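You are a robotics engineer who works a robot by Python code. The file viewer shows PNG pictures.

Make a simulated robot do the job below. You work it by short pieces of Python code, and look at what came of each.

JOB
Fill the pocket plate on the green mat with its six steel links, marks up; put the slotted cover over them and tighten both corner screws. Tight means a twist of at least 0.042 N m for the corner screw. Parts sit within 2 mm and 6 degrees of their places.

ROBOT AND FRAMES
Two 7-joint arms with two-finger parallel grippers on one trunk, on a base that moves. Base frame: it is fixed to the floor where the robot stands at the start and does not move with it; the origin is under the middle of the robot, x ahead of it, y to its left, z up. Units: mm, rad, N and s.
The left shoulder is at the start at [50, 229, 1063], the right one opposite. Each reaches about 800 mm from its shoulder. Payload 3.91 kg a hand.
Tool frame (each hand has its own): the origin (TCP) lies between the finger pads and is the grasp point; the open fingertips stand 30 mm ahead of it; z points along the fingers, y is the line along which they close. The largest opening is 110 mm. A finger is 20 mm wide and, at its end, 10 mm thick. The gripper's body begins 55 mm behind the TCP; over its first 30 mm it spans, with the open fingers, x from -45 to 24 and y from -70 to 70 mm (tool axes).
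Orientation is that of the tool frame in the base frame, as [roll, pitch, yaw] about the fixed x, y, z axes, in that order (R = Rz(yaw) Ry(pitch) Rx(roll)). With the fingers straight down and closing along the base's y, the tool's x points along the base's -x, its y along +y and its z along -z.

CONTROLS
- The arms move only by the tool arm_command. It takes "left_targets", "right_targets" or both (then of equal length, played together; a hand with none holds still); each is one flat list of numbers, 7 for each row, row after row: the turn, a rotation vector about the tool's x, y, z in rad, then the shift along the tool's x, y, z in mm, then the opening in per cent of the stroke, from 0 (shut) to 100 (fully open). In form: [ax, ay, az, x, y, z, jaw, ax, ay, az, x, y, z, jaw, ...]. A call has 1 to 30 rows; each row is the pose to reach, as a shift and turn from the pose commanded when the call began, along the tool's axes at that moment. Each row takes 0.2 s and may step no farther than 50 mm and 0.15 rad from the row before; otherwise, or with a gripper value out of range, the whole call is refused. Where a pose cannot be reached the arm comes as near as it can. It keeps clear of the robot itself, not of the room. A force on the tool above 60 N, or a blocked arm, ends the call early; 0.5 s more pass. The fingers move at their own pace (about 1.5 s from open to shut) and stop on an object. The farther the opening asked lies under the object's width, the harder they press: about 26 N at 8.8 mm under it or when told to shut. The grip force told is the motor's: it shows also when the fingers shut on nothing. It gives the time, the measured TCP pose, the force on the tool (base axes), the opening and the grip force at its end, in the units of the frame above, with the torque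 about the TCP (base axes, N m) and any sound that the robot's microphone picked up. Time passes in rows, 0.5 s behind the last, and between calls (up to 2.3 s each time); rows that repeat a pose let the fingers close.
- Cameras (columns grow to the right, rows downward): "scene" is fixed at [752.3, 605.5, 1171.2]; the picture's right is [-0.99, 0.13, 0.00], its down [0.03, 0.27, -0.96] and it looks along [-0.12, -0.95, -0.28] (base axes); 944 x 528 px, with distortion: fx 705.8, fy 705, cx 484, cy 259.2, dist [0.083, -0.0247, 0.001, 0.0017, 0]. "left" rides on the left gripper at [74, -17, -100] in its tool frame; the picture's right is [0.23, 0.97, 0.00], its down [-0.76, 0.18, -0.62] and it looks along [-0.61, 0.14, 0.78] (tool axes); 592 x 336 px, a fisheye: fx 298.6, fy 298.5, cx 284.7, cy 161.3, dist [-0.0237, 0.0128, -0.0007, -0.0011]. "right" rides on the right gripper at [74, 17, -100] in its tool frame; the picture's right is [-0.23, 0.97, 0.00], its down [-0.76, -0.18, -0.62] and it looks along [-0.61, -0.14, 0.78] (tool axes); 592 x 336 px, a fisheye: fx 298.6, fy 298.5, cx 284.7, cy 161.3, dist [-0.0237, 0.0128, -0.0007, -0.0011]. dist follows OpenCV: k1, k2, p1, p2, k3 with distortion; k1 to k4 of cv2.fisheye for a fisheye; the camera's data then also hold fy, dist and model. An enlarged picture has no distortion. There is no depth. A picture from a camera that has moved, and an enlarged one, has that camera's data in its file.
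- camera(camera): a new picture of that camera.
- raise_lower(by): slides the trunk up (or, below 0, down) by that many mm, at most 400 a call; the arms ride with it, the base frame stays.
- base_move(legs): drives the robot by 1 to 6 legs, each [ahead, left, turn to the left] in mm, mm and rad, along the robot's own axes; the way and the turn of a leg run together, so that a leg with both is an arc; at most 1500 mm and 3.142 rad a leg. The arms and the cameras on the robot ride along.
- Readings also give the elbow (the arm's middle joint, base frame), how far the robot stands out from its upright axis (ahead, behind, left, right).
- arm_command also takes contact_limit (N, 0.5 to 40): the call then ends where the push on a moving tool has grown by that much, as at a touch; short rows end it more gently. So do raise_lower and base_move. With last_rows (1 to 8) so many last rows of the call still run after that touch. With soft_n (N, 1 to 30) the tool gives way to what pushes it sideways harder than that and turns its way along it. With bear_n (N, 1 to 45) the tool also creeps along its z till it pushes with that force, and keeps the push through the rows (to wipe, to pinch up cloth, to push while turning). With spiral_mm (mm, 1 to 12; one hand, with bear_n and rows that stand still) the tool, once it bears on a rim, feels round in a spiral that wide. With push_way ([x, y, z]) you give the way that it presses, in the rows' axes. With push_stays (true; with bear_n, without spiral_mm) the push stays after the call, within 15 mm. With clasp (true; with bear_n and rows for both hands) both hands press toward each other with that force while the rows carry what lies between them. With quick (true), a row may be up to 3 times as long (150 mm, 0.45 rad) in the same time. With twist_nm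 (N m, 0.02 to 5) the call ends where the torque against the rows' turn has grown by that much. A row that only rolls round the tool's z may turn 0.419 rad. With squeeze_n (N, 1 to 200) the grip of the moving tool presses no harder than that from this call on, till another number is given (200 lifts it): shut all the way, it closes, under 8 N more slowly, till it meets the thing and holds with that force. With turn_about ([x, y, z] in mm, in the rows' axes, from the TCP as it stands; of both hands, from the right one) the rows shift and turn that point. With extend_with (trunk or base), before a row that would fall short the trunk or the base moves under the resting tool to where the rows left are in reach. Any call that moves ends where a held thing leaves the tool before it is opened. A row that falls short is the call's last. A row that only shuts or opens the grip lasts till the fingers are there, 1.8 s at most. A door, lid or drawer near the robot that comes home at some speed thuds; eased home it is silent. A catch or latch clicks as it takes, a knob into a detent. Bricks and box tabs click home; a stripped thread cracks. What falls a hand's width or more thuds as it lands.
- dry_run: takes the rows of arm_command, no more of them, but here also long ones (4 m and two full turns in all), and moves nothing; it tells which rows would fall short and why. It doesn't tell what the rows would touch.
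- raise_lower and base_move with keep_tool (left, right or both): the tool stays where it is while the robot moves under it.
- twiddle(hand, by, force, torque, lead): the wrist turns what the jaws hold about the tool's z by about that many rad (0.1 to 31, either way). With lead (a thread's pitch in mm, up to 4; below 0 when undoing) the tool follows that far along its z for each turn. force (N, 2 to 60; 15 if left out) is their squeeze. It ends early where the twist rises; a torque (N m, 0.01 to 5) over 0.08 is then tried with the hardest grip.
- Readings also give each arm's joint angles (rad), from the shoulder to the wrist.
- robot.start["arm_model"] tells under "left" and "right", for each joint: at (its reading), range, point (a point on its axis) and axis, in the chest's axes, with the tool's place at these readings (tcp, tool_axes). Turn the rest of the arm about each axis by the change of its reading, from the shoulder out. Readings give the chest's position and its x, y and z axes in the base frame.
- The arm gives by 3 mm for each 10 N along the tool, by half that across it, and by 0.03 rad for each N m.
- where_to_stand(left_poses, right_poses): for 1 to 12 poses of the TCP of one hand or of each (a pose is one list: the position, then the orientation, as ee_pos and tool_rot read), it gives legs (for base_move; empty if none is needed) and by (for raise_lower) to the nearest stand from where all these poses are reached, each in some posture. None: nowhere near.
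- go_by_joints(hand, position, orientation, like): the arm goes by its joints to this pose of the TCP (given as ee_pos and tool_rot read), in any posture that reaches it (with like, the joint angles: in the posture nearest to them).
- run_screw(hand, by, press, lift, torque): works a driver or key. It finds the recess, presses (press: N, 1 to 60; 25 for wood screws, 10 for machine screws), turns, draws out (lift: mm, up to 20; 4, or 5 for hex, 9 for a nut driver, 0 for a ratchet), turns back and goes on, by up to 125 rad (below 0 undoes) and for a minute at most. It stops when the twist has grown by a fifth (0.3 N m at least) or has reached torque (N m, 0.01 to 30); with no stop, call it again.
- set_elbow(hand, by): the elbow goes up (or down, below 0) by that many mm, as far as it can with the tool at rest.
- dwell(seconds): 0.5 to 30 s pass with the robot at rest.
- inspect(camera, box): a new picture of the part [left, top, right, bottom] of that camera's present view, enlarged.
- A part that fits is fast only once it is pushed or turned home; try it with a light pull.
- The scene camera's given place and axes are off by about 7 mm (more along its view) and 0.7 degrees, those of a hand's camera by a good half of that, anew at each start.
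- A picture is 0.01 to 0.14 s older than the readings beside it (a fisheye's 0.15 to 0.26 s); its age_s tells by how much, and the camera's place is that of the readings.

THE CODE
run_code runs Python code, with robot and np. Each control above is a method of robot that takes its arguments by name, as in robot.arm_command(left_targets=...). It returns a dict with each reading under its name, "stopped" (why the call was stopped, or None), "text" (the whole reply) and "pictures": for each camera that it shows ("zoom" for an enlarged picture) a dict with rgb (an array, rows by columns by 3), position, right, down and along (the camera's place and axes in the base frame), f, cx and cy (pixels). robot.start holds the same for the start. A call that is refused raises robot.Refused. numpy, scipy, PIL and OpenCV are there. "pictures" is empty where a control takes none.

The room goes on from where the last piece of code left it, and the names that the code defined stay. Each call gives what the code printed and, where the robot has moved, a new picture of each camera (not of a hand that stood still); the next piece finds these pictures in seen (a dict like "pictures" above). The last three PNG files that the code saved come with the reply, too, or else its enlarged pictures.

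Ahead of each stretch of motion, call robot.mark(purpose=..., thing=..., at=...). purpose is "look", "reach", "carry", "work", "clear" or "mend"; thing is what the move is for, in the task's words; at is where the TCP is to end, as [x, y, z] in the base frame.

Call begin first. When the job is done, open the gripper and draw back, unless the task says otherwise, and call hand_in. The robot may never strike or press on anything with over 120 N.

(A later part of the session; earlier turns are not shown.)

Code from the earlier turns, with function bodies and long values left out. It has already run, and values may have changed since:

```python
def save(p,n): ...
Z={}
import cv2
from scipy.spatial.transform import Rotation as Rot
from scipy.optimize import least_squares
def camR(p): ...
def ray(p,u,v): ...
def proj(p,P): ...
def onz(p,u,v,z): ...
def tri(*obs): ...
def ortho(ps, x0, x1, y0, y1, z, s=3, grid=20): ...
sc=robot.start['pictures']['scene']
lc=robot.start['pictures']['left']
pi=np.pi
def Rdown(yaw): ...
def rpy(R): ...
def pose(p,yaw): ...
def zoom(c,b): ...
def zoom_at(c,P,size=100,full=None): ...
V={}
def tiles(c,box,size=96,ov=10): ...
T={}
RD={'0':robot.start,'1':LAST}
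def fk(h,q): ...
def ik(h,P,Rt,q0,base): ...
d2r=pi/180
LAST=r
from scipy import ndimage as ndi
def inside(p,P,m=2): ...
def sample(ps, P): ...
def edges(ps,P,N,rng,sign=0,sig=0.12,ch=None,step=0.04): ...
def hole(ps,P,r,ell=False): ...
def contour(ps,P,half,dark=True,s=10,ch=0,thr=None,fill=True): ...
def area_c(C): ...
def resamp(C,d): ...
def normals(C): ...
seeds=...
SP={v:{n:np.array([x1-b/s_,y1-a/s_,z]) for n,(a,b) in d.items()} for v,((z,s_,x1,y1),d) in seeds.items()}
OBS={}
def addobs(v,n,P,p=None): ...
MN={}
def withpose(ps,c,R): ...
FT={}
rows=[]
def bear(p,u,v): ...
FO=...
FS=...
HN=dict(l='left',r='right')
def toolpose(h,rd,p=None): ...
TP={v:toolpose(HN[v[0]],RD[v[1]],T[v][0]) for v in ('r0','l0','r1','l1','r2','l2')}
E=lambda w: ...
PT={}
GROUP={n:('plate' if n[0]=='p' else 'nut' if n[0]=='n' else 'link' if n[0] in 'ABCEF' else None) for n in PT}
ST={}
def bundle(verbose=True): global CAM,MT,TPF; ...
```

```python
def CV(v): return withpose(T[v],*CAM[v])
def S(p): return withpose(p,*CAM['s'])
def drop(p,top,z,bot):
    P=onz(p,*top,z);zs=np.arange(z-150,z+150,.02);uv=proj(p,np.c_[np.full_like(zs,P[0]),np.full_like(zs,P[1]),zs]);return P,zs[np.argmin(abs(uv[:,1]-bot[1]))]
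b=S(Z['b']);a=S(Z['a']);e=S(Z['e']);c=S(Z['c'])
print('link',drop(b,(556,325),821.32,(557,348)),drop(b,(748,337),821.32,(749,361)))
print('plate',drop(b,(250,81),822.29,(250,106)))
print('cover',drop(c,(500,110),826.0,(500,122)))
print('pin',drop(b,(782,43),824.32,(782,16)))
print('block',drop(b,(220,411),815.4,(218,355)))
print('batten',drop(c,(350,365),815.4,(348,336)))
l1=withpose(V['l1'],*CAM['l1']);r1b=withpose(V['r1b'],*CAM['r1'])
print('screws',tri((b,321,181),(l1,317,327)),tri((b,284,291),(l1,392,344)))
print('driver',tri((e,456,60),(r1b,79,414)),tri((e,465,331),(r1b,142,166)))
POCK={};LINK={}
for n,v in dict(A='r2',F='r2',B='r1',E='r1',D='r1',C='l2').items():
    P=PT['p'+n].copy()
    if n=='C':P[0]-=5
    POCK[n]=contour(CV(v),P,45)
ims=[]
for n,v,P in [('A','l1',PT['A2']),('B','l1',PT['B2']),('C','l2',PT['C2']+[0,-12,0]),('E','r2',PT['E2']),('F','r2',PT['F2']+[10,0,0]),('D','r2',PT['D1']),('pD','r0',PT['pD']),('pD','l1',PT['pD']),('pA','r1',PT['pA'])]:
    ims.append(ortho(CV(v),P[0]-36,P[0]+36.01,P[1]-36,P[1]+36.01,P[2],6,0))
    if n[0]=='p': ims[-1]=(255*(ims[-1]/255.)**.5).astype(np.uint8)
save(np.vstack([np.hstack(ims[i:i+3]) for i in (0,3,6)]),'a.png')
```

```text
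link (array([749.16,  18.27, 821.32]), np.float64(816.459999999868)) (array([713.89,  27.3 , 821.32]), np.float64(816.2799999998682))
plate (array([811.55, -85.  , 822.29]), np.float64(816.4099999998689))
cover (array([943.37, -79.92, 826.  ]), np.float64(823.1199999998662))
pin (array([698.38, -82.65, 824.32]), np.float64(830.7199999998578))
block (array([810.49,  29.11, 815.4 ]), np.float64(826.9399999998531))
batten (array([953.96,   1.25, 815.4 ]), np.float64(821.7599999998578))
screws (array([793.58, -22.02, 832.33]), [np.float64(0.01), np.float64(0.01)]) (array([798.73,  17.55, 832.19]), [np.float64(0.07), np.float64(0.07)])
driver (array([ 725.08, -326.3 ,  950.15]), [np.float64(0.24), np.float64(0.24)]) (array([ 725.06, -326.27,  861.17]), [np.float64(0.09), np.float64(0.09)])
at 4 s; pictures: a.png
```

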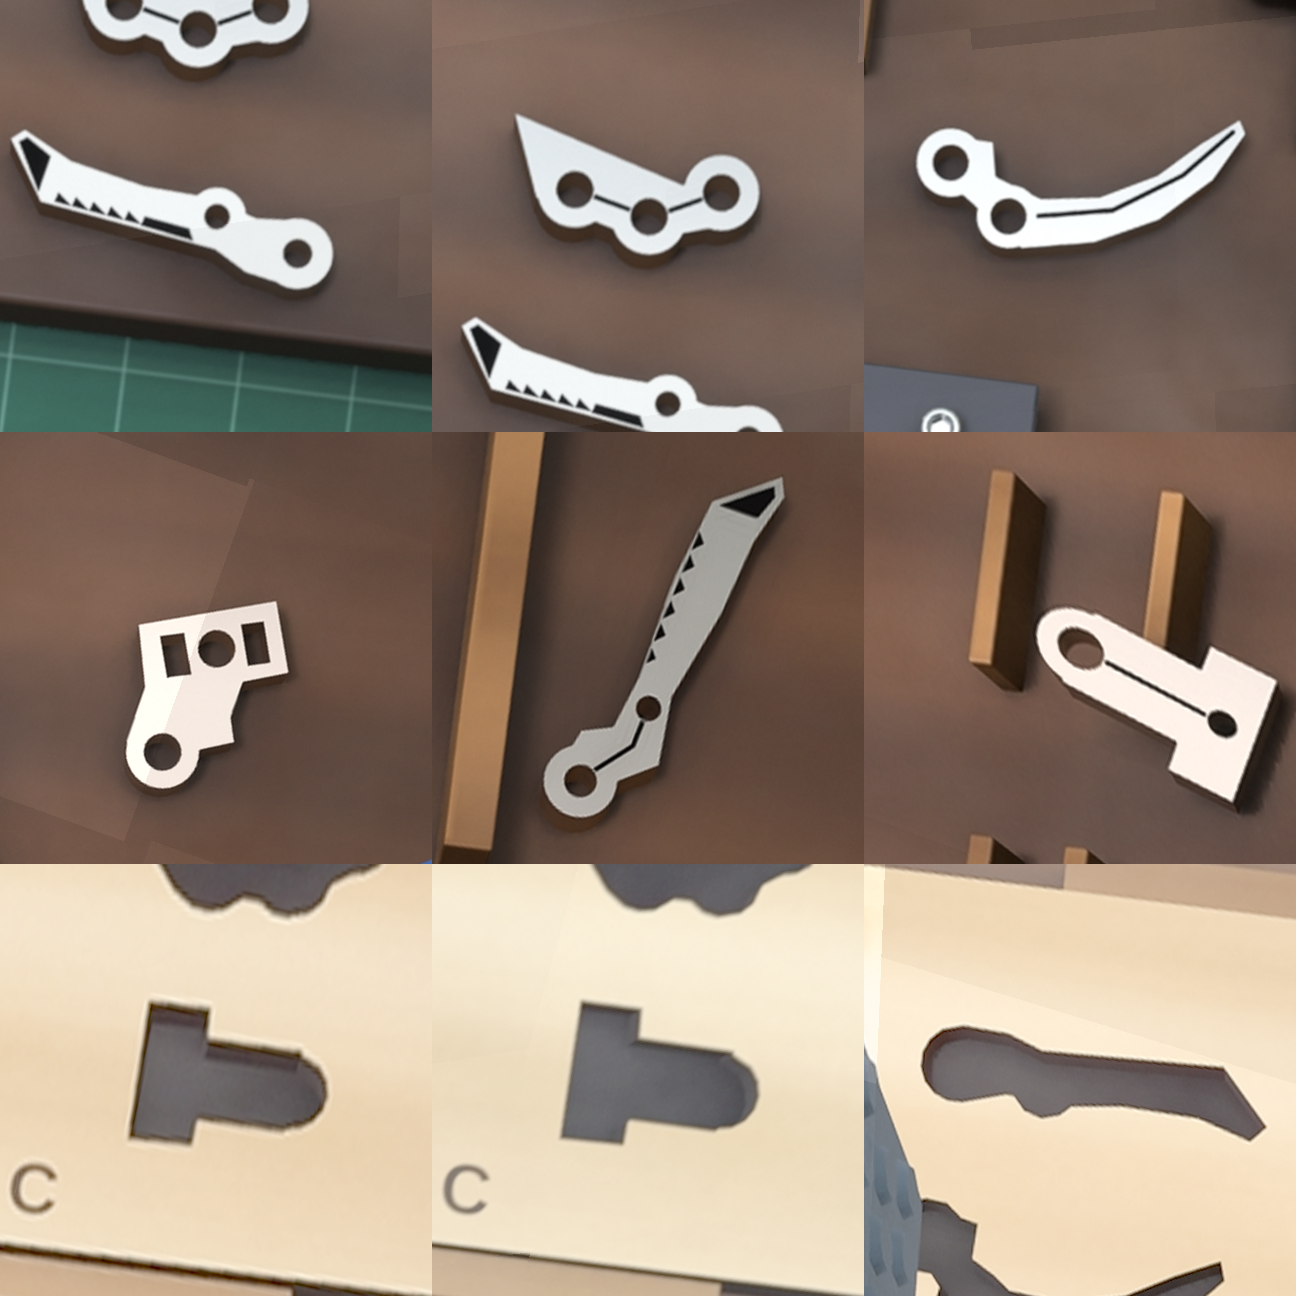

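```python
from scipy.spatial import cKDTree
for n,v,P,th in [('A','l1',PT['A2']+[0,8,0],160),('B','l1',PT['B2'],150),('C','l2',PT['C2']+[1.5,-12,0],150),('E','r2',PT['E2'],140),('F','r2',PT['F2'],100)]:
    LINK[n]=contour(CV(v),P,50,dark=False,ch=2,thr=th)
# D plane from its corners
o2=lambda a,b:np.array([1010-b/3,60-a/3,822])
def tri_o(*L):
    return tri(*[(CV(v)[0],*proj(T[v][0],P)) for v,P in L])
d1=tri_o(('r2',o2(307.5,267.5)),('l2',o2(319.5,277.5)));d2=tri_o(('r2',o2(284,331)),('l2',o2(298,340)));print(d1,d2)
nD=np.cross(d1[0]-d2[0],PT['D1']-PT['D2']);nD/=np.linalg.norm(nD);nD*=np.sign(nD[2]);print(nD,np.degrees(np.arccos(nD[2])))
def inframe(ps,O,R): return withpose(ps,R.T@(ps[0]['position']-O),R.T@camR(ps[0]))
LP={};LM={};LH={}   # link pose (origin on top face), outline and holes in link frame
ex=PT['D1']-PT['D2'];ex/=np.linalg.norm(ex);RDk=np.c_[ex,np.cross(nD,ex),nD];O=(PT['D1']+PT['D2'])/2
C=contour(inframe(CV('r2'),O,RDk),np.zeros(3),40,dark=False,ch=2,thr=160);c=np.r_[area_c(C)[1],0];LM['D']=C-c;LP['D']=(O+RDk@c,RDk)
for n,C in LINK.items():
    O=np.r_[area_c(C)[1],C[0,2]];LP[n]=(O,np.eye(3));LM[n]=C-O
HR=dict(A1=2.4,A2=2.1,B1=3.1,B2=3.1,B3=3.1,C1=3.0,C2=3.0,E1=3.1,E2=3.1,F1=2.7,F2=2.1,D1=3.2,D2=2.05)
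for n in LM: LH[n]=[(LP[n][1].T@(PT[k]-LP[n][0]),HR[k]) for k in HR if k[0]==n]
Rz=lambda a:E([0,0,a])
GP={};ims=[]
for n,a0 in dict(A=188,B=12,C=-10,D=-97,E=73,F=108).items():
    C=POCK[n];N=normals(C);kd=cKDTree(C[:,:2]);L=LM[n]
    def sdist(x):
        Q=L@Rz(x[2]).T+[x[0],x[1],0];j=kd.query(Q[:,:2])[1];return ((C[j]-Q)[:,:2]*N[j,:2]).sum(1)
    s=least_squares(lambda x:sdist(x)-x[3],np.r_[area_c(C)[1],a0*d2r,.5],loss='soft_l1',f_scale=.1)
    d=sdist(s.x);print(n,LP[n][0],s.x[:2],round(s.x[2]/d2r,2),'gap',np.percentile(d,[2,10,50,90,98]),'area',area_c(L)[0])
    GP[n]=(np.r_[s.x[:2],PT['pA'][2]+2],Rz(s.x[2]))
    im=np.full((430,430,3),255,np.uint8);c=s.x[:2]
    for Q,col in ((C,(0,0,0)),(L@GP[n][1].T+GP[n][0],(255,0,0))):
        cv2.polylines(im,[np.int32(16*np.c_[215-(Q[:,1]-c[1])*6,215-(Q[:,0]-c[0])*6])],True,col,1,cv2.LINE_AA,4)
    ims.append(im)
save(np.vstack([np.hstack(ims[:3]),np.hstack(ims[3:])]),'a.png')
```

```text
(array([918.75, -43.94, 820.8 ]), [np.float64(0.07), np.float64(0.07)]) (array([897.44, -36.61, 821.31]), [np.float64(0.06), np.float64(0.06)])
[-0.13 -0.43  0.89] 26.73196832816292
A [701.    -1.24 821.31] [ 782.97 -138.98] 190.02 gap [0.36 0.43 0.5  0.57 0.7 ] area 473.61523642496616
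B [736.42  -1.35 821.32] [ 740.48 -204.02] 15.84 gap [0.35 0.41 0.53 0.61 0.65] area 482.70206608748435
C [835.59 -42.14 821.32] [ 747.81 -130.55] -14.13 gap [0.27 0.41 0.47 0.54 0.59] area 463.59770385493357
D [912.27 -29.44 826.59] [ 703.25 -195.32] -98.27 gap [0.38 0.44 0.52 0.61 0.75] area 467.75434126973664
E [ 794.2  -311.24  821.31] [ 710.5  -137.77] 72.11 gap [0.41 0.49 0.56 0.61 0.65] area 514.3418216247674
F [ 880.99 -350.17  821.32] [ 773.83 -212.23] 108.23 gap [0.39 0.46 0.55 0.64 0.74] area 574.747211918314
at 4 s; pictures: a.png
```

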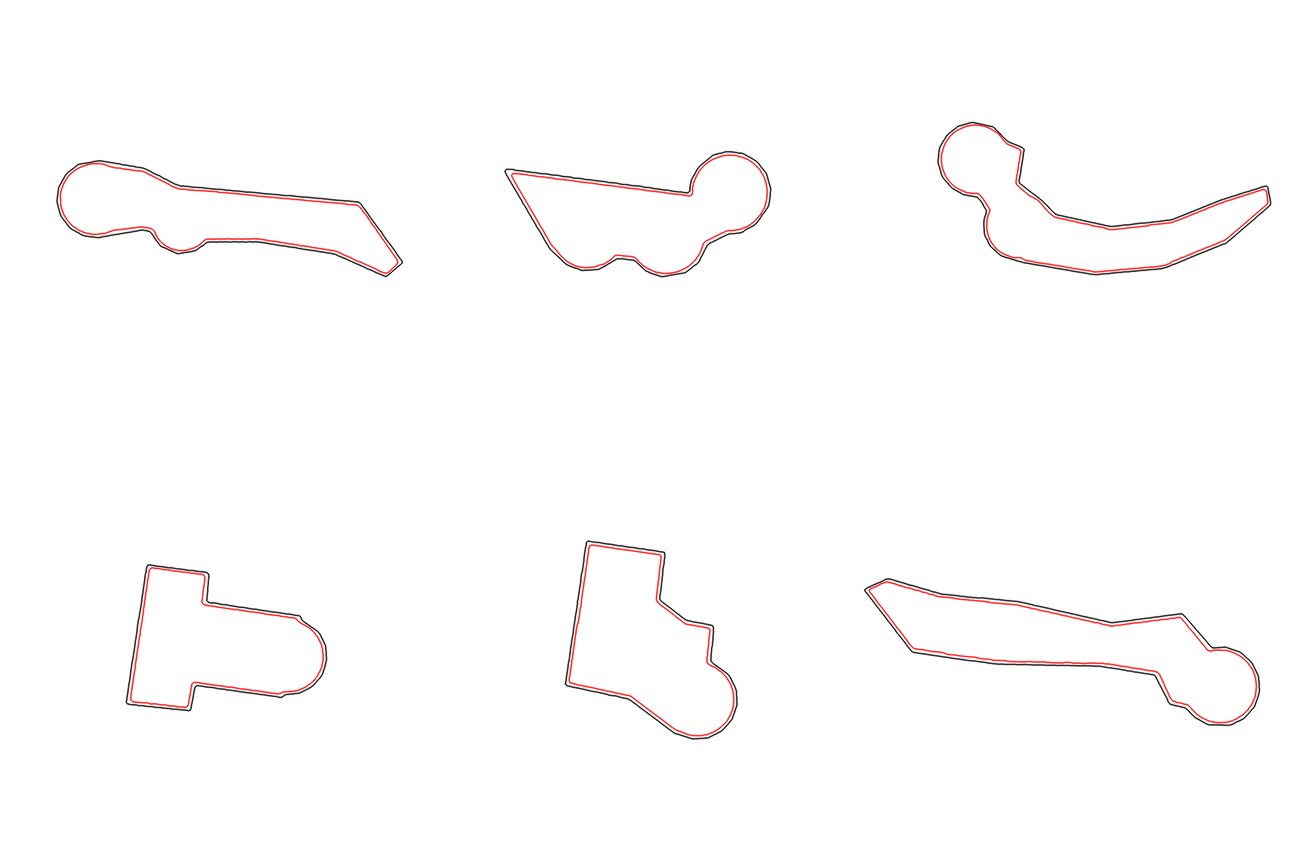

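```python
def gw(n,c,yaw):
    Q=(LM[n]-[c[0],c[1],0])@Rz(yaw);y=Q[abs(Q[:,0])<10,1];return y.max()-y.min(),(y.max()+y.min())/2
GR={}
for n,(c,y0) in dict(F=((887,-353.5),-203),E=((800.3,-314.2),-171),B=((737,2),67),C=((837,-59.5),124),A=((703,3),256),D=((9,0),180)).items():
    ys=np.arange(y0-12,y0+12.1,.5);w=np.array([gw(n,c,y*d2r)[0] for y in ys]);y=ys[w.argmin()]*d2r;W,m=gw(n,c,y)
    GR[n]=(np.r_[c,0]+Rz(y)@[0,m,0]-(LP[n][0]*[1,1,0] if False else 0),y,W) if n=='D' else None
```

```text
Traceback (most recent call last):
  File "code18", line 5, in <module>
    ys=np.arange(y0-12,y0+12.1,.5);w=np.array([gw(n,c,y*d2r)[0] for y in ys]);y=ys[w.argmin()]*d2r;W,m=gw(n,c,y)
                                               ~~^^^^^^^^^^^
  File "code18", line 2, in gw
    Q=(LM[n]-[c[0],c[1],0])@Rz(yaw);y=Q[abs(Q[:,0])<10,1];return y.max()-y.min(),(y.max()+y.min())/2
                                                                 ~~~~~^^
ValueError: zero-size array to reduction operation maximum which has no identity
at 4 s; pictures: none, as the robot has not moved
```

```python
def plan(n,c,y0):
    c=np.array(c,float)-(LP[n][0][:2] if n!='D' else 0)
    ys=np.arange(y0-12,y0+12.1,.5);w=np.array([gw(n,c,y*d2r)[0] for y in ys]);y=ys[w.argmin()]*d2r;W,m=gw(n,c,y)
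    GR[n]=(np.r_[c,0]+Rz(y)@[0,m,0],y,W);print(n,GR[n][0],y/d2r,round(W,2),w[::4])
for n,(c,y0) in dict(F=((889,-354.5),-203),E=((800.3,-314.2),-171),B=((738,4.5),67),C=((837,-59.5),124),A=((701,-1),259),D=((9,0),180)).items(): plan(n,c,y0)
def drawplan():
    im=ortho(CV('l1')+CV('r2'),660,960,-390,50,821.3,3,0)
    def pl(Q,col):cv2.polylines(im,[np.int32(16*np.c_[(50-Q[:,1])*3,(960-Q[:,0])*3])],True,col,1,cv2.LINE_AA,4)
    for n in GR:
        c,y,W=GR[n]
        for (O,R),m,col in ((LP[n],4,(0,255,0)),(GP[n],2.5,(255,0,0))):
            pl(LM[n]@R.T+O,(0,255,255))
            for sg in (-1,1):
                F=np.array([[-10,W/2,0],[10,W/2,0],[10,W/2+m+11,0],[-10,W/2+m+11,0]])*[1,sg,1];pl((F@Rz(y).T+c)@R.T+O,col)
    save(im,'a.png')
drawplan()
```

```text
F [ 7.91 -4.55  0.  ] -204.5 9.6 [11.89 11.14 10.46 10.13  9.83  9.62  9.69  9.93 10.37 11.06 11.83 12.59 13.38]
E [ 6.11 -2.68  0.  ] -181.0 25.02 [25.24 25.02 25.35 25.76 26.07 26.48 26.91 27.58 28.58 29.41 30.25 31.19 31.89]
B [-0.25  6.63  0.  ] 67.0 14.13 [16.86 16.43 15.93 15.43 14.93 14.49 14.13 14.34 14.84 15.52 16.24 16.93 17.64]
C [  0.72 -17.73   0.  ] 118.5 7.85 [ 9.42  8.95  8.44  7.97  8.02  8.23  8.51  8.72  9.22  9.78 10.48 11.25 12.02]
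A [ 1.13 -0.14  0.  ] 251.49999999999997 11.12 [12.34 11.78 11.25 11.22 11.48 11.62 11.87 12.13 12.42 12.72 13.66 14.52 15.49]
D [ 9.   -0.07  0.  ] 180.0 13.02 [20.29 15.26 14.8  14.34 13.87 13.43 13.02 13.34 13.77 14.2  14.6  15.04 20.4 ]
at 4 s; pictures: a.png
```

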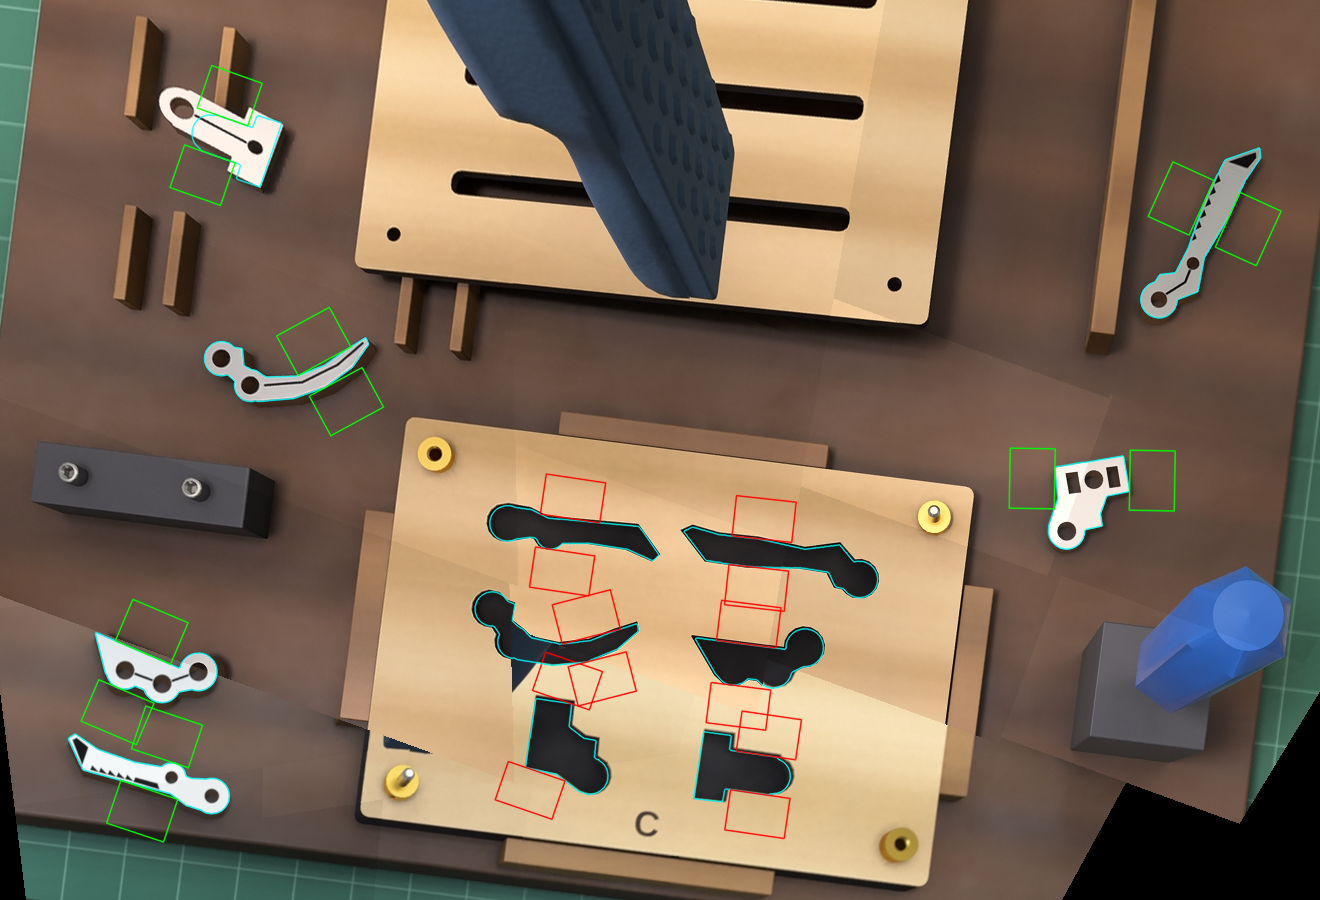

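```python
for n,(c,y0) in dict(E=((805.9,-313.4),-171),C=((838,-61),124),A=((704.5,10),255),D=((10.5,0),180)).items(): plan(n,c,y0)
TIP=25.5;ZP=822.29;ZB=ZP-6
YAW=dict(left=-.123,right=-.123);JAW=dict(left=100.,right=100.)
def split(R,near):
    z=-R[:,2];ax=np.cross([0,0,1],z);s=np.linalg.norm(ax);t=ax/s*np.arctan2(s,z[2]) if s>1e-9 else np.zeros(3)
    M=E(-t)@R@np.diag([-1.,1,-1]);y=np.arctan2(M[1,0],M[0,0]);return y+2*pi*np.round((near-y)/(2*pi)),t
def cur(h): return toolpose(h,LAST)
def bez(Cp,u):
    Q=np.repeat(np.array(Cp,float)[None],len(u),0)
    while Q.shape[1]>1:Q=Q[:,:-1]*(1-u)[:,None,None]+Q[:,1:]*u[:,None,None]
    return Q[:,0]
def mkrows(h,n,P,R,yaw=None,via=(),jaw=None,frm=None,rw=(0,1),jw=(0,.7)):
    P0,R0=frm or cur(h);y0,t0=split(R0,YAW[h]);y1,t1=split(R,y0 if yaw is None else yaw)
    k=np.arange(n)+.5;w=np.minimum(1,np.minimum(k,n-k)/min(3,n/2));u=np.cumsum(w)/w.sum()
    Ps=bez([P0,*via,P],u);a=np.clip((u-rw[0])/(rw[1]-rw[0]),0,1);b=np.clip((u-jw[0])/(jw[1]-jw[0]),0,1)
    j1=JAW[h] if jaw is None else jaw/1.1;rows=[];Rs=[R0]
    for i in range(n):
        Ri=E(t0+(t1-t0)*a[i])@Rdown(y0+(y1-y0)*a[i]);Rs.append(Ri)
        rows.append(np.r_[Rot.from_matrix(R0.T@Ri).as_rotvec(),R0.T@(Ps[i]-P0),j1 if b[i]>0 else JAW[h]])
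    dp=np.linalg.norm(np.diff(np.r_[[P0],Ps],axis=0),axis=1).max();dr=max(Rot.from_matrix(A.T@B).magnitude() for A,B in zip(Rs,Rs[1:]))
    return np.array(rows),dp,dr,y1,j1
def brief(r,hs=('left','right')):
    print('t',r.get('time_s'),'stopped:',r['stopped'],'chest z',r['chest position'][2])
    for h in hs:
        y,t=split(toolpose(h,r)[1],YAW[h])
        print(' ',h,r[h+'_ee_pos'],'yaw %.2f'%(y/d2r),'tilt',t[:2]/d2r,'F',r[h+'_contact_force'],'M',r[h+'_ft_torque'],'w',r[h+'_grip_width'],r[h+'_gripper_force'],'q',r[h+'_joint angles'],'el',r[h+'_elbow'])
def go2(specs,step=30,n=None,dry=False,**kw):
    global LAST
    for m in ([n] if n else range(2,31)):
        o={h:mkrows(h,m,**s) for h,s in specs.items()}
        if all(v[1]<=step and v[2]<=.147 for v in o.values()):break
    a={h+'_targets':[float(x) for x in v[0].ravel()] for h,v in o.items()}
    if dry: print(m,[(v[1],v[2]) for v in o.values()],robot.dry_run(**a)['text']);return
    r=robot.arm_command(**a,**kw);LAST=r
    for h,v in o.items():YAW[h]=v[3];JAW[h]=v[4]
    brief(r,specs);return r
def go(h,P,R,yaw=None,via=(),jaw=None,frm=None,rw=(0,1),jw=(0,.7),**kw):
    return go2({h:dict(P=P,R=R,yaw=yaw,via=via,jaw=jaw,frm=frm,rw=rw,jw=jw)},**kw)
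def grasp_pose(n,depth,lp=None):
    O,R=lp or LP[n];c,y,W=GR[n];return O+R@(c+[0,0,TIP-depth]),R@Rdown(y)
UP=np.array([0,0,1.])
P,R=grasp_pose('F',-25)
robot.mark(purpose='reach',thing='long serrated steel link',at=P.tolist())
LAST=robot.raise_lower(by=120,keep_tool='both');brief(LAST)
sp=dict(right=dict(P=P,R=R,yaw=GR['F'][1],via=[P+UP*150],jaw=19),left=dict(P=[750,110,950],R=Rdown(67*d2r),yaw=67*d2r,jaw=23))
go2(sp,dry=True)
```

```text
E [11.62 -1.59  0.  ] -171.5 23.97 [25.24 25.02 24.76 24.48 24.13 23.98 23.97 24.43 24.9  25.55 26.36 27.02 27.69]
C [  1.6  -19.32   0.  ] 119.5 7.69 [ 9.73  9.2   8.63  8.1   7.71  7.86  8.01  8.23  8.56  9.16  9.76 10.26 10.87]
A [ 3.06 11.37  0.  ] 252.99999999999997 8.29 [11.95 11.2  10.48  9.64  8.97  8.29  8.5   9.19  9.98 10.81 11.54 12.36 13.25]
D [10.5  -0.07  0.  ] 180.0 13.01 [15.46 15.04 14.62 14.15 13.77 13.38 13.01 13.25 13.63 14.01 14.39 14.78 15.21]
t 6.1 stopped: None chest z 1183.9
  left [783.8, -26.0, 1043.8] yaw -7.02 tilt [ 0.03 -0.  ] F [0.2, -0.6, 0.5] M [0.0, 0.03, 0.02] w 109.8 0.0 q [1.618, 0.723, -1.457, 2.018, -1.475, 1.688, -1.838] el [721.6, 266.7, 1197.7]
  right [752.6, -293.7, 1041.2] yaw -7.14 tilt [0.04 0.05] F [-0.3, -0.5, -0.3] M [0.03, 0.07, -0.01] w 110.0 0.0 q [1.442, 0.677, -1.265, 2.007, -1.567, 1.817, -1.826] el [625.5, -556.7, 1157.6]
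27 [(np.float64(11.683119087411626), 0.14352523192555366), (np.float64(7.026349218003268), 0.053831807846881526)] right hand would fall short: row 24, 25, 26, 27 (row 24: joint 7 at its end (1 is at the shoulder); short by 5.0 mm and 2.374 rad; another posture of the arm reaches the last pose; with extend_with the robot looks for a place from which the rows are in reach)
at 6 s; pictures: scene
```

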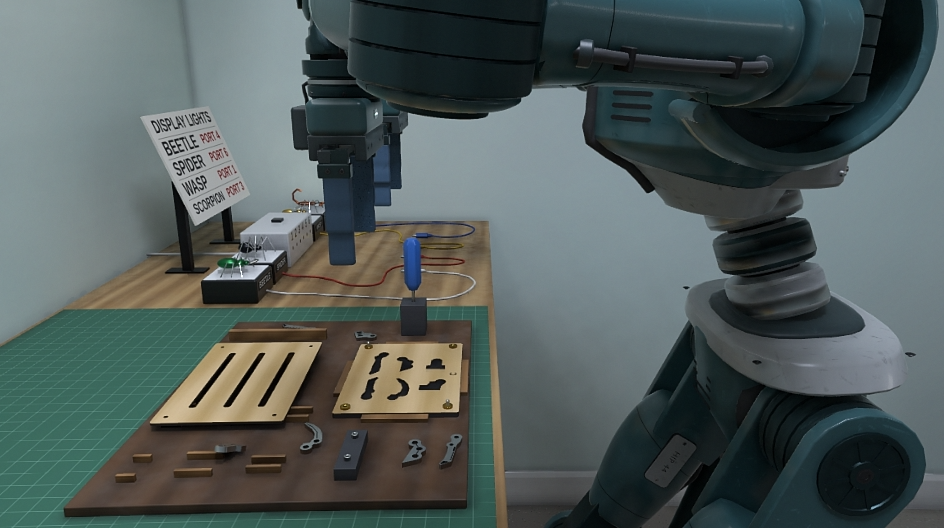

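```python
_mk=mkrows
def mkrows(*a,**k):
    o=_mk(*a,**k);rows=o[0];prev=np.zeros(3)
    for r in rows:
        w=r[:3].copy();m=np.linalg.norm(w)
        if m>1e-6:
            w2=w*(1-2*pi/m)
            if np.linalg.norm(w2-prev)<np.linalg.norm(w-prev):r[:3]=w2
        prev=r[:3].copy()
    return o
go2(sp,dry=True)
```

```text
27 [(np.float64(11.683119087411626), 0.14352523192555366), (np.float64(7.026349218003268), 0.053831807846881526)] every row is in reach
at 6 s; pictures: scene
```

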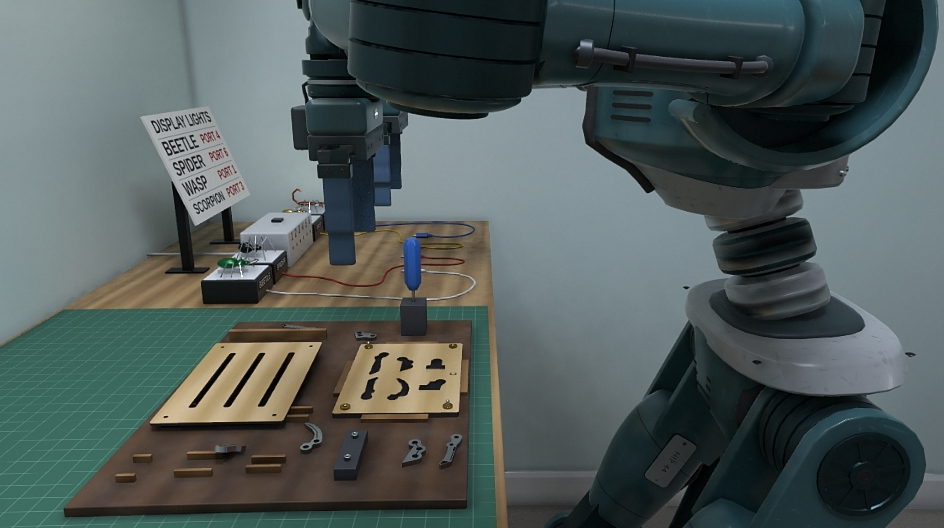

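```python
go2(sp);print(P)
```

```text
t 11.9 stopped: None chest z 1182.2
  right [889.2, -354.7, 872.8] yaw -204.41 tilt [ 0.14 -0.06] F [0.0, -0.3, 0.0] M [0.0, 0.0, 0.0] w 18.4 0.0 q [1.208, 0.536, -1.37, 1.326, -1.874, 1.504, 1.07] el [636.9, -521.0, 1087.9]
  left [749.2, 110.4, 950.9] yaw 67.01 tilt [-0.1  0.2] F [-0.6, 0.0, -0.2] M [0.01, -0.03, -0.02] w 22.7 0.1 q [1.414, 1.229, -1.55, 2.251, -1.689, 1.504, -0.826] el [608.7, 373.2, 1165.2]
[ 888.9  -354.71  871.82]
at 12 s; pictures: scene, right, left
```

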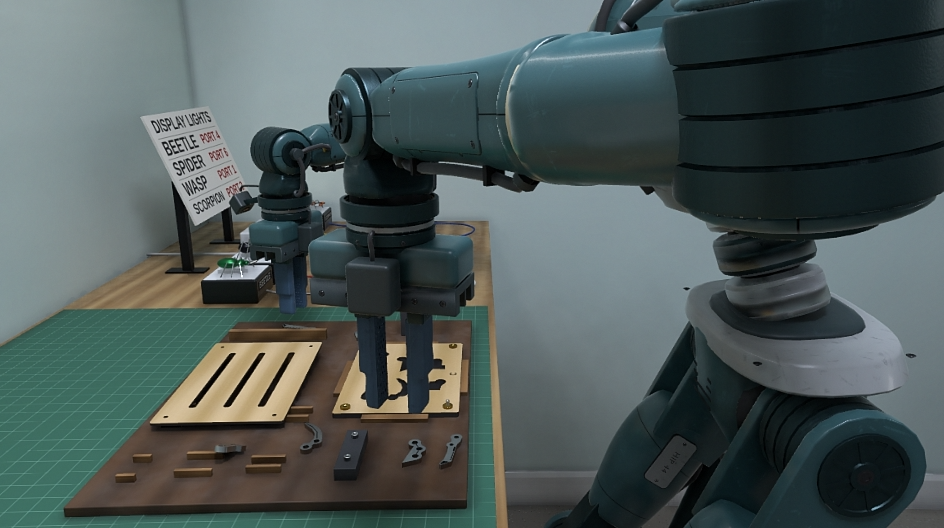

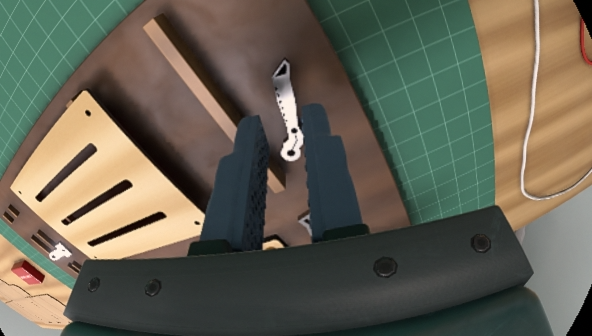

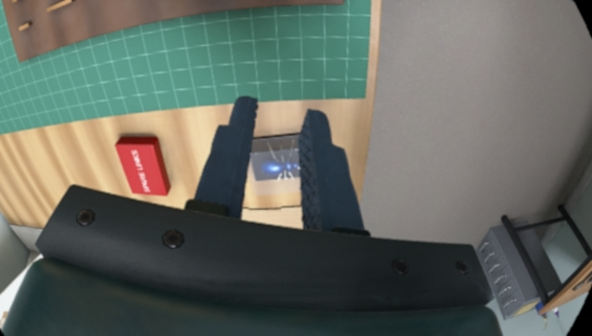

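```python
def mul(A,B): return A[0]+A[1]@B[0],A[1]@B[1]
def inv(A): return -A[1].T@A[0],A[1].T
def app(A,P): return np.asarray(P)@A[1].T+A[0]
def hit(o,P,lo,hi):
    d=P-o;d=np.where(abs(d)<1e-9,1e-9,d);a=(np.array(lo)-o)/d;b=(np.array(hi)-o)/d
    t0=np.minimum(a,b).max(-1);t1=np.maximum(a,b).min(-1);return (t0<t1)&(t0<1)&(t1>0)
def occl(o,P,w,m=1.0):
    r=hit(o,P,[-46,-72,-90],[25,72,-53])
    for sg in (1,-1):
        for z1,th in ((TIP+m,12),(2,18)):
            ys=sorted([sg*(w/2-m+.5),sg*(w/2+th+m)]);r|=hit(o,P,[-10-m,ys[0],-60],[10+m,ys[1],z1])
    return r
def campose(h,tp): return mul(tp,MT[h])
def snap(h,pts,size=96):
    # enlarged pictures that cover the given world points
    full=robot.camera(camera=h)['pictures'][h];tp=toolpose(h,LAST,full);w=LAST[h+'_grip_width']
    Q=app(inv(tp),pts);ft=withpose(full,*MT[h]);Q=Q[~occl(MT[h][0],Q,w,0)&(inside(ft,Q)>6)];ps=[]
    while len(Q) and len(ps)<14:
        uv=proj(ft,Q);i=uv[:,0].argmin();nb=uv[(uv[:,0]<uv[i,0]+size*.7)&(abs(uv[:,1]-uv[i,1])<size*.4)];u,v=(nb.min(0)+nb.max(0))/2
        u0=np.clip(u-size/2,0,592-size);v0=np.clip(v-size/2,0,336-size)
        z=withpose(zoom(h,[u0,v0,u0+size,v0+size]),*MT[h]);ps.append(z);k=inside(z,Q)<25;k[i]=False;Q=Q[k]
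    return dict(h=h,ps=ps,tp=tp,w=w,full=ft)
def world(sn,tp=None): return withpose(sn['ps'],*campose(sn['h'],tp or sn['tp']))
def addview(sn,names):
    h=sn['h'];v=h[0]+str(len(TP));TP[v]=sn['tp'];ps=world(sn);T[v]=ps;o=[]
    for n in names:
        if n[0]=='p':
            C=POCK[n[1]]
            if occl(MT[h][0],app(inv(sn['tp']),C),sn['w'],2).any() or np.max([inside(p,C) for p in ps],0).min()<10:continue
            C2=contour(ps,PT[n]-[5*(n=='pC'),0,0],45);A,c=area_c(C2);Q=np.r_[c,PT[n][2]];e=abs(A/area_c(C)[0]-1)*3
        else:
            q=app(inv(sn['tp']),PT[n][None])
            if occl(MT[h][0],q,sn['w'],3).any() or max(inside(p,PT[n]) for p in ps)<25:continue
            Q,r_,e=hole(ps,PT[n],HR.get(n,2.25),n[0] in 'cD')
        o.append((n,(Q-PT[n])[:2],round(e,3)))
        if e<.06:addobs(v,n,Q)
    print(v,o);return v
sn=snap('right',np.r_[app(LP['F'],LM['F']),[PT[n] for n in ('c1','c2','c3','c4')]])
v=addview(sn,['F1','F2','c1','c2','c3','c4']);bundle(False);print(TPF[v][0],ST['v',v])
def overlay(p,sets,name=None):
    im=p['rgb'].copy()
    for Q,col in sets:
        for u,w in proj(p,Q):
            if 0<=u<im.shape[1]-1 and 0<=w<im.shape[0]-1:im[int(round(w)),int(round(u))]=col
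    if name:save(im,name)
    return im
def padlines(w):
    F=ST['f','f'];t=np.linspace(0,1,60)[:,None];o=[]
    for sg in (1,-1):
        c=np.array([[1,0,0],[1,0,1],[-1,0,1],[-1,0,0]])*[10+F[0],0,30+F[2]]+[0,sg*(w/2+F[1]),0]
        o+=[a*(1-t)+b*t for a,b in zip(c,c[1:])]
    return np.concatenate(o)
z=withpose(zoom('right',[235,70,331,166]),*MT['right']);z2=withpose(zoom('left',[230,70,326,166]),*MT['left'])
save(np.hstack([overlay(z,[(padlines(18.4),(255,0,0))]),overlay(z2,[(padlines(22.7),(255,0,0))])]),'a.png')
zs=S(zoom('scene',[230,270,350,336]));overlay(zs,[(app(TPF[v],padlines(18.4)),(255,0,0))],'b.png')
```

```text
r6 [('F1', array([-2.14, -0.51]), np.float64(0.005)), ('F2', array([-1.89, -0.54]), np.float64(0.02)), ('c3', array([-1.71, -0.33]), np.float64(0.012)), ('c4', array([-1.36,  0.59]), np.float64(0.027))]
cost 26.5 rms 0.36 [(('r1', 'c1'), np.float64(0.9)), (('l2', 'c2'), np.float64(0.9)), (('r2', 'E1'), np.float64(0.9)), (('s', 'c3'), np.float64(0.8)), (('r6', 'F2'), np.float64(0.8))]
('m', 'left') [-0.06  3.26 -1.36  5.68 -5.11  3.17] +- [0.24 0.17 1.81 1.06 0.91 0.73]
('m', 'right') [ 0.3   0.35  4.58  1.55 -1.58 -2.39] +- [0.2  0.16 1.81 0.77 0.83 0.68]
('s', 's') [-1.17  4.01  8.2   6.7   8.24  5.13] +- [0.71 0.69 1.86 0.36 0.77 0.47]
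('f', 'f') [-0.22  0.97 -2.95] +- [0.05 0.14 1.82]
('p', 'pB') [ 739.42 -204.36  820.6 ] +- [0.26 0.24 1.83]
[ 888.88 -355.17  872.58] [ 0.11 -0.02 -0.63 -0.64  0.23  0.09]
at 12 s; pictures: a.png, b.png
```

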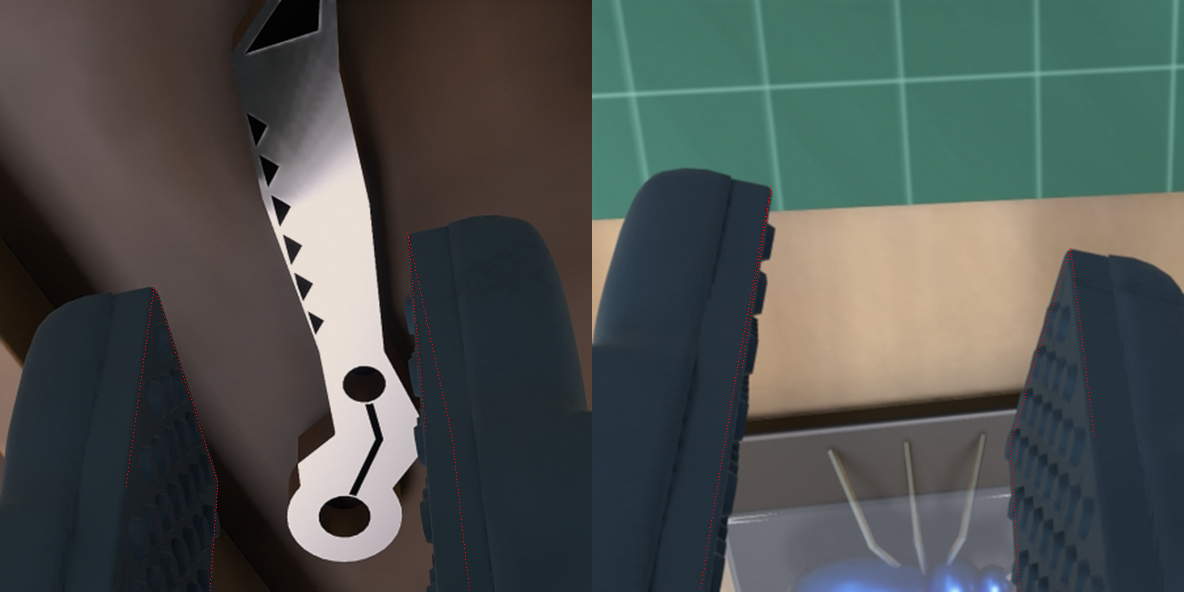

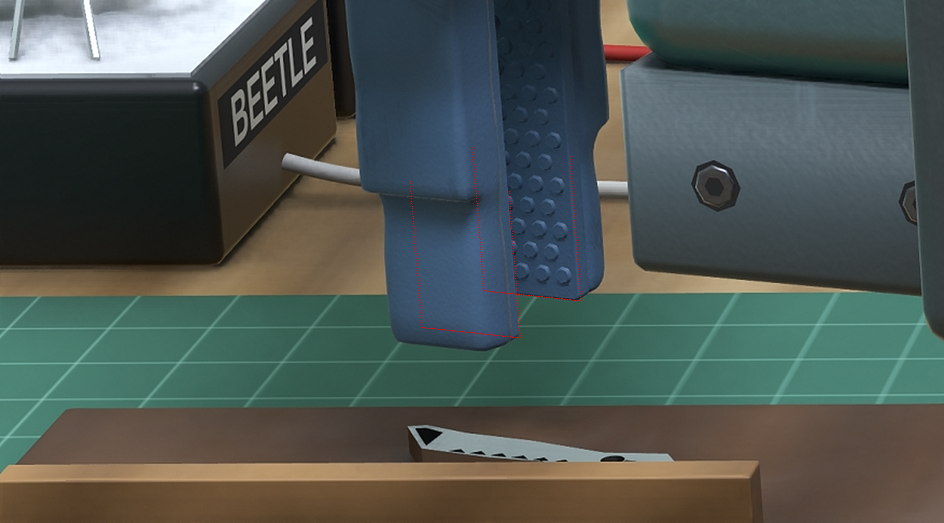

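```python
def rebuild():
    global TIP,ZP,ZB
    A=[np.r_[area_c(POCK[n])[1],POCK[n][0,2]] for n in POCK];B=[PT['p'+n] for n in POCK]
    for n in LM:
        for (c,r_),k in zip(LH[n],[k for k in HR if k[0]==n]):A.append(app(LP[n],c));B.append(PT[k])
    A=np.array(A);B=np.array(B);a=A.mean(0);b=B.mean(0);za=(A-a)[:,:2]@[1,1j];zb=(B-b)[:,:2]@[1,1j];m=(za.conj()@zb)/(za.conj()@za);s=abs(m);R=Rz(np.angle(m))
    f=lambda P:s*(P-a)@R.T+b;res=B-f(A);print('scale %.4f'%s,'max res %.2f'%abs(res).max(),'shift',b-a)
    for i,n in enumerate(POCK):
        POCK[n]=f(POCK[n])+res[i];GP[n]=(f(GP[n][0])+res[i],R@GP[n][1])
    i=6
    for n in LM:
        k=len(LH[n]);LP[n]=(f(LP[n][0])+res[i:i+k].mean(0),R@LP[n][1]);i+=k;LM[n]=LM[n]*s;LH[n]=[(c*s,r_) for c,r_ in LH[n]]
    TIP=30+ST['f','f'][2];ZP=PT['pA'][2];ZB=ZP-6
rebuild()
def line(h,P,R,fr,frm=None,jaw=None,hold=0,**kw):
    # straight move; fr = fractions of the way per row; sideways error and turn are taken out in the first half
    global LAST
    P0,R0=frm or cur(h);d=R0.T@(np.array(P)-P0);w=Rot.from_matrix(R0.T@R).as_rotvec();rows=[]
    for u in fr:
        a=min(1,u*1.8);rows.append(np.r_[w*a,d[:2]*a,d[2]*u,JAW[h]])
    if jaw is not None:JAW[h]=jaw/1.1
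    rows+=[np.r_[rows[-1][:6],JAW[h]]]*hold
    LAST=robot.arm_command(**{h+'_targets':[float(x) for x in np.ravel(rows)]},**kw);brief(LAST,[h]);return LAST
def lmodel(n):
    P=[LM[n][::2]];N=[-normals(LM[n])[::2]]
    a=np.linspace(0,2*pi,36,endpoint=False);u=np.c_[np.cos(a),np.sin(a),0*a]
    for c,r_ in LH[n]:P.append(c+r_*u);N.append(u)
    return np.concatenate(P),np.concatenate(N)   # normals point to the bright side
def pmodel(names):
    return np.concatenate([POCK[n][::4] for n in names]),np.concatenate([normals(POCK[n])[::4] for n in names])
def fitpose(views,model,X,prior=(2,2,2,.02,.02,.03),rngs=(1.6,.9,.45,.3),sign=1,ch=None,pv=None,tag='',gmin=25):
    # views: list of (pictures, visibility function); X: start pose of the model in the pictures' frame
    P,N=model;x=np.zeros(7);pv=P.mean(0) if pv is None else pv
    D=lambda x:mul(X,(x[:3]+pv-E(x[3:6])@pv,E(x[3:6])))
    for rng in rngs:
        Y=D(x);Pw=app(Y,P);Nw=N@Y[1].T;O=[];U=[];I=[]
        for ps,vis in views:
            t,g,ok=edges(ps,Pw,Nw,rng,sign,ch=ch);ok&=vis(Pw)&(g>gmin);i=np.where(ok)[0]
            o=ps[0]['position'];O.append(np.tile(o,(len(i),1)));U.append(Pw[i]+Nw[i]*t[i,None]-o);I.append(i)
        cnt=[len(i) for i in I];O=np.concatenate(O);U=np.concatenate(U);I=np.concatenate(I)
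        def f(x):
            Yi=inv(D(x));o=app(Yi,O);u=U@Yi[1].T;q=o+u*((P[I,2]-o[:,2])/u[:,2])[:,None]
            e=(((q-P[I])*N[I]).sum(1)-x[6]);c=max(.08,rng/5)
            return np.r_[np.sign(e)*c*np.sqrt(np.log1p((e/c)**2))/.2,x[:6]/prior,x[6]/.05]
        s=least_squares(f,x,x_scale=[1,1,1,.02,.02,.02,1]);x=s.x
    e=abs(s.fun[:-7])*.2
    print('  fit',tag,cnt,'of',len(P),'med %.3f inl %.2f'%(np.median(e),(e<.1).mean()),'d',x[:3],x[3:6]/d2r,'bias %.2f'%x[6])
    return D(x)
def vis_h(sn): return lambda Q:~occl(MT[sn['h']][0],Q,sn['w'],.8)
def link_in_tool(sn,n,X,**k): return fitpose([(sn['ps'],vis_h(sn))],lmodel(n),X,ch=[0,.3,.7],tag=n,**k)
def rel(n,X):
    c,y,W=GR[n];g=app(X,c);print('  grip point in tool',g[:2],'depth %.2f'%(TIP-g[2]),'turn',Rot.from_matrix(X[1]@Rdown(y)).as_rotvec()/d2r)
X=link_in_tool(sn,'F',mul(inv(TPF[v]),LP['F']));rel('F',X)
P,R=grasp_pose('F',3.2)
line('right',P,R,[.15,.35,.55,.7,.8,.87,.92,.96,1],frm=TPF[v],contact_limit=4);print(P)
sn=snap('right',app(LP['F'],LM['F']));X=link_in_tool(sn,'F',mul(inv(sn['tp']),LP['F']),prior=(1,1,1,.002,.002,.003));rel('F',X)
save(np.hstack([overlay(p,[(app(X,lmodel('F')[0]),(255,0,0))]) for p in sn['ps'][:2]]),'a.png')
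```

```text
scale 1.0006 max res 0.11 shift [-0.96 -0.44 -1.7 ]
  fit F [290] of 320 med 0.032 inl 0.97 d [-0.22  0.23  1.14] [-0.04  0.35  0.18] bias 0.02
  grip point in tool [-1.5   0.96] depth -24.83 turn [-0.31 -0.26  0.13]
t 14.0 stopped: None chest z 1182.2
  right [887.1, -355.1, 842.2] yaw -204.75 tilt [ 0.16 -0.01] F [0.5, -0.2, -0.7] M [-0.02, 0.03, -0.01] w 18.4 0.1 q [1.164, 0.522, -1.388, 1.29, -1.901, 1.449, 1.063] el [635.0, -515.6, 1073.3]
[ 887.33 -355.56  843.48]
  fit F [311] of 320 med 0.029 inl 0.99 d [-0.95  1.09 -1.94] [-0.03 -0.02 -0.01] bias 0.03
  grip point in tool [-0.25 -0.55] depth 2.10 turn [-0.18  0.06 -0.11]
at 14 s; pictures: scene, right, a.png
```

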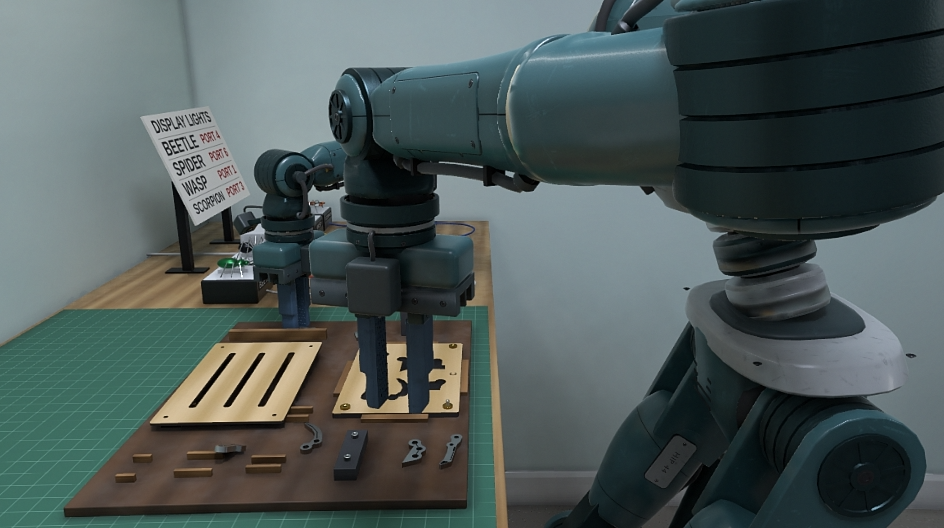

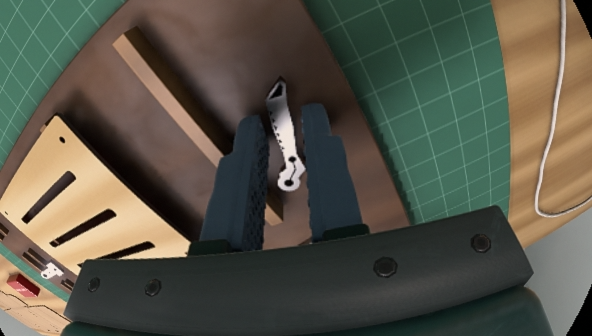

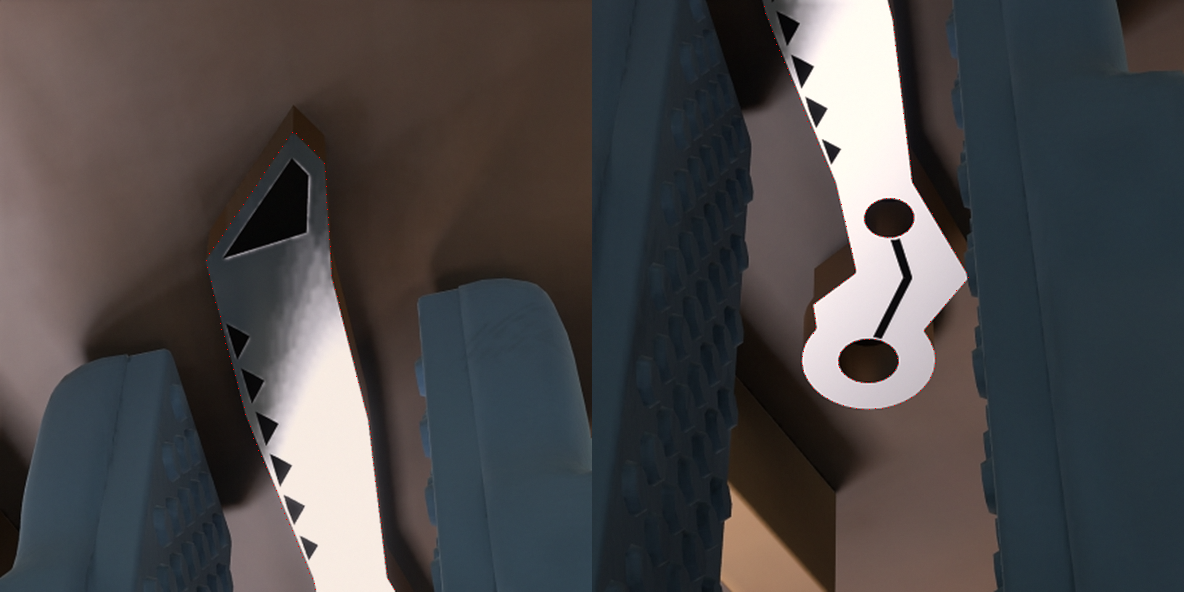

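```python
sn=snap('right',np.r_[app(LP['F'],LM['F']),[PT[n] for n in ('c1','c2','c3','c4')]])
v=addview(sn,['F1','F2','c1','c2','c3','c4']);bundle(False);rebuild();print(TPF[v][0],ST['v',v])
X=mul(inv(TPF[v]),LP['F']);rel('F',X)
save(np.hstack([overlay(p,[(app(X,lmodel('F')[0]),(255,0,0))]) for p in sn['ps'][-2:]]),'a.png')
```

```text
r7 [('F1', array([0.55, 0.  ]), np.float64(0.005)), ('F2', array([0.21, 0.2 ]), np.float64(0.008)), ('c3', array([-1.38, -1.68]), np.float64(0.032))]
cost 35.7 rms 0.38 [(('r6', 'F2'), np.float64(1.3)), (('r6', 'F1'), np.float64(1.3)), (('s', 'c3'), np.float64(1.1)), (('r1', 'c1'), np.float64(1.0)), (('r2', 'E1'), np.float64(0.9))]
('m', 'left') [-0.03  3.24 -1.43  6.23 -4.98  3.14] +- [0.24 0.17 1.8  1.05 0.9  0.73]
('m', 'right') [ 0.38  0.38  4.46  2.   -1.66 -2.65] +- [0.2  0.16 1.8  0.76 0.81 0.68]
('s', 's') [-1.45  3.86  7.77  6.89  8.17  4.95] +- [0.7  0.65 1.85 0.35 0.76 0.46]
('f', 'f') [-0.21  1.06 -2.8 ] +- [0.05 0.14 1.81]
('p', 'pB') [ 739.19 -204.27  820.45] +- [0.23 0.23 1.82]
scale 0.9998 max res 0.05 shift [-0.26  0.11 -0.15]
[ 886.96 -355.96  844.39] [ 0.6  -0.82  1.75  0.28 -0.19  0.19]
  grip point in tool [-0.14 -0.5 ] depth 2.28 turn [-0.18  0.02 -0.11]
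at 14 s; pictures: a.png
```

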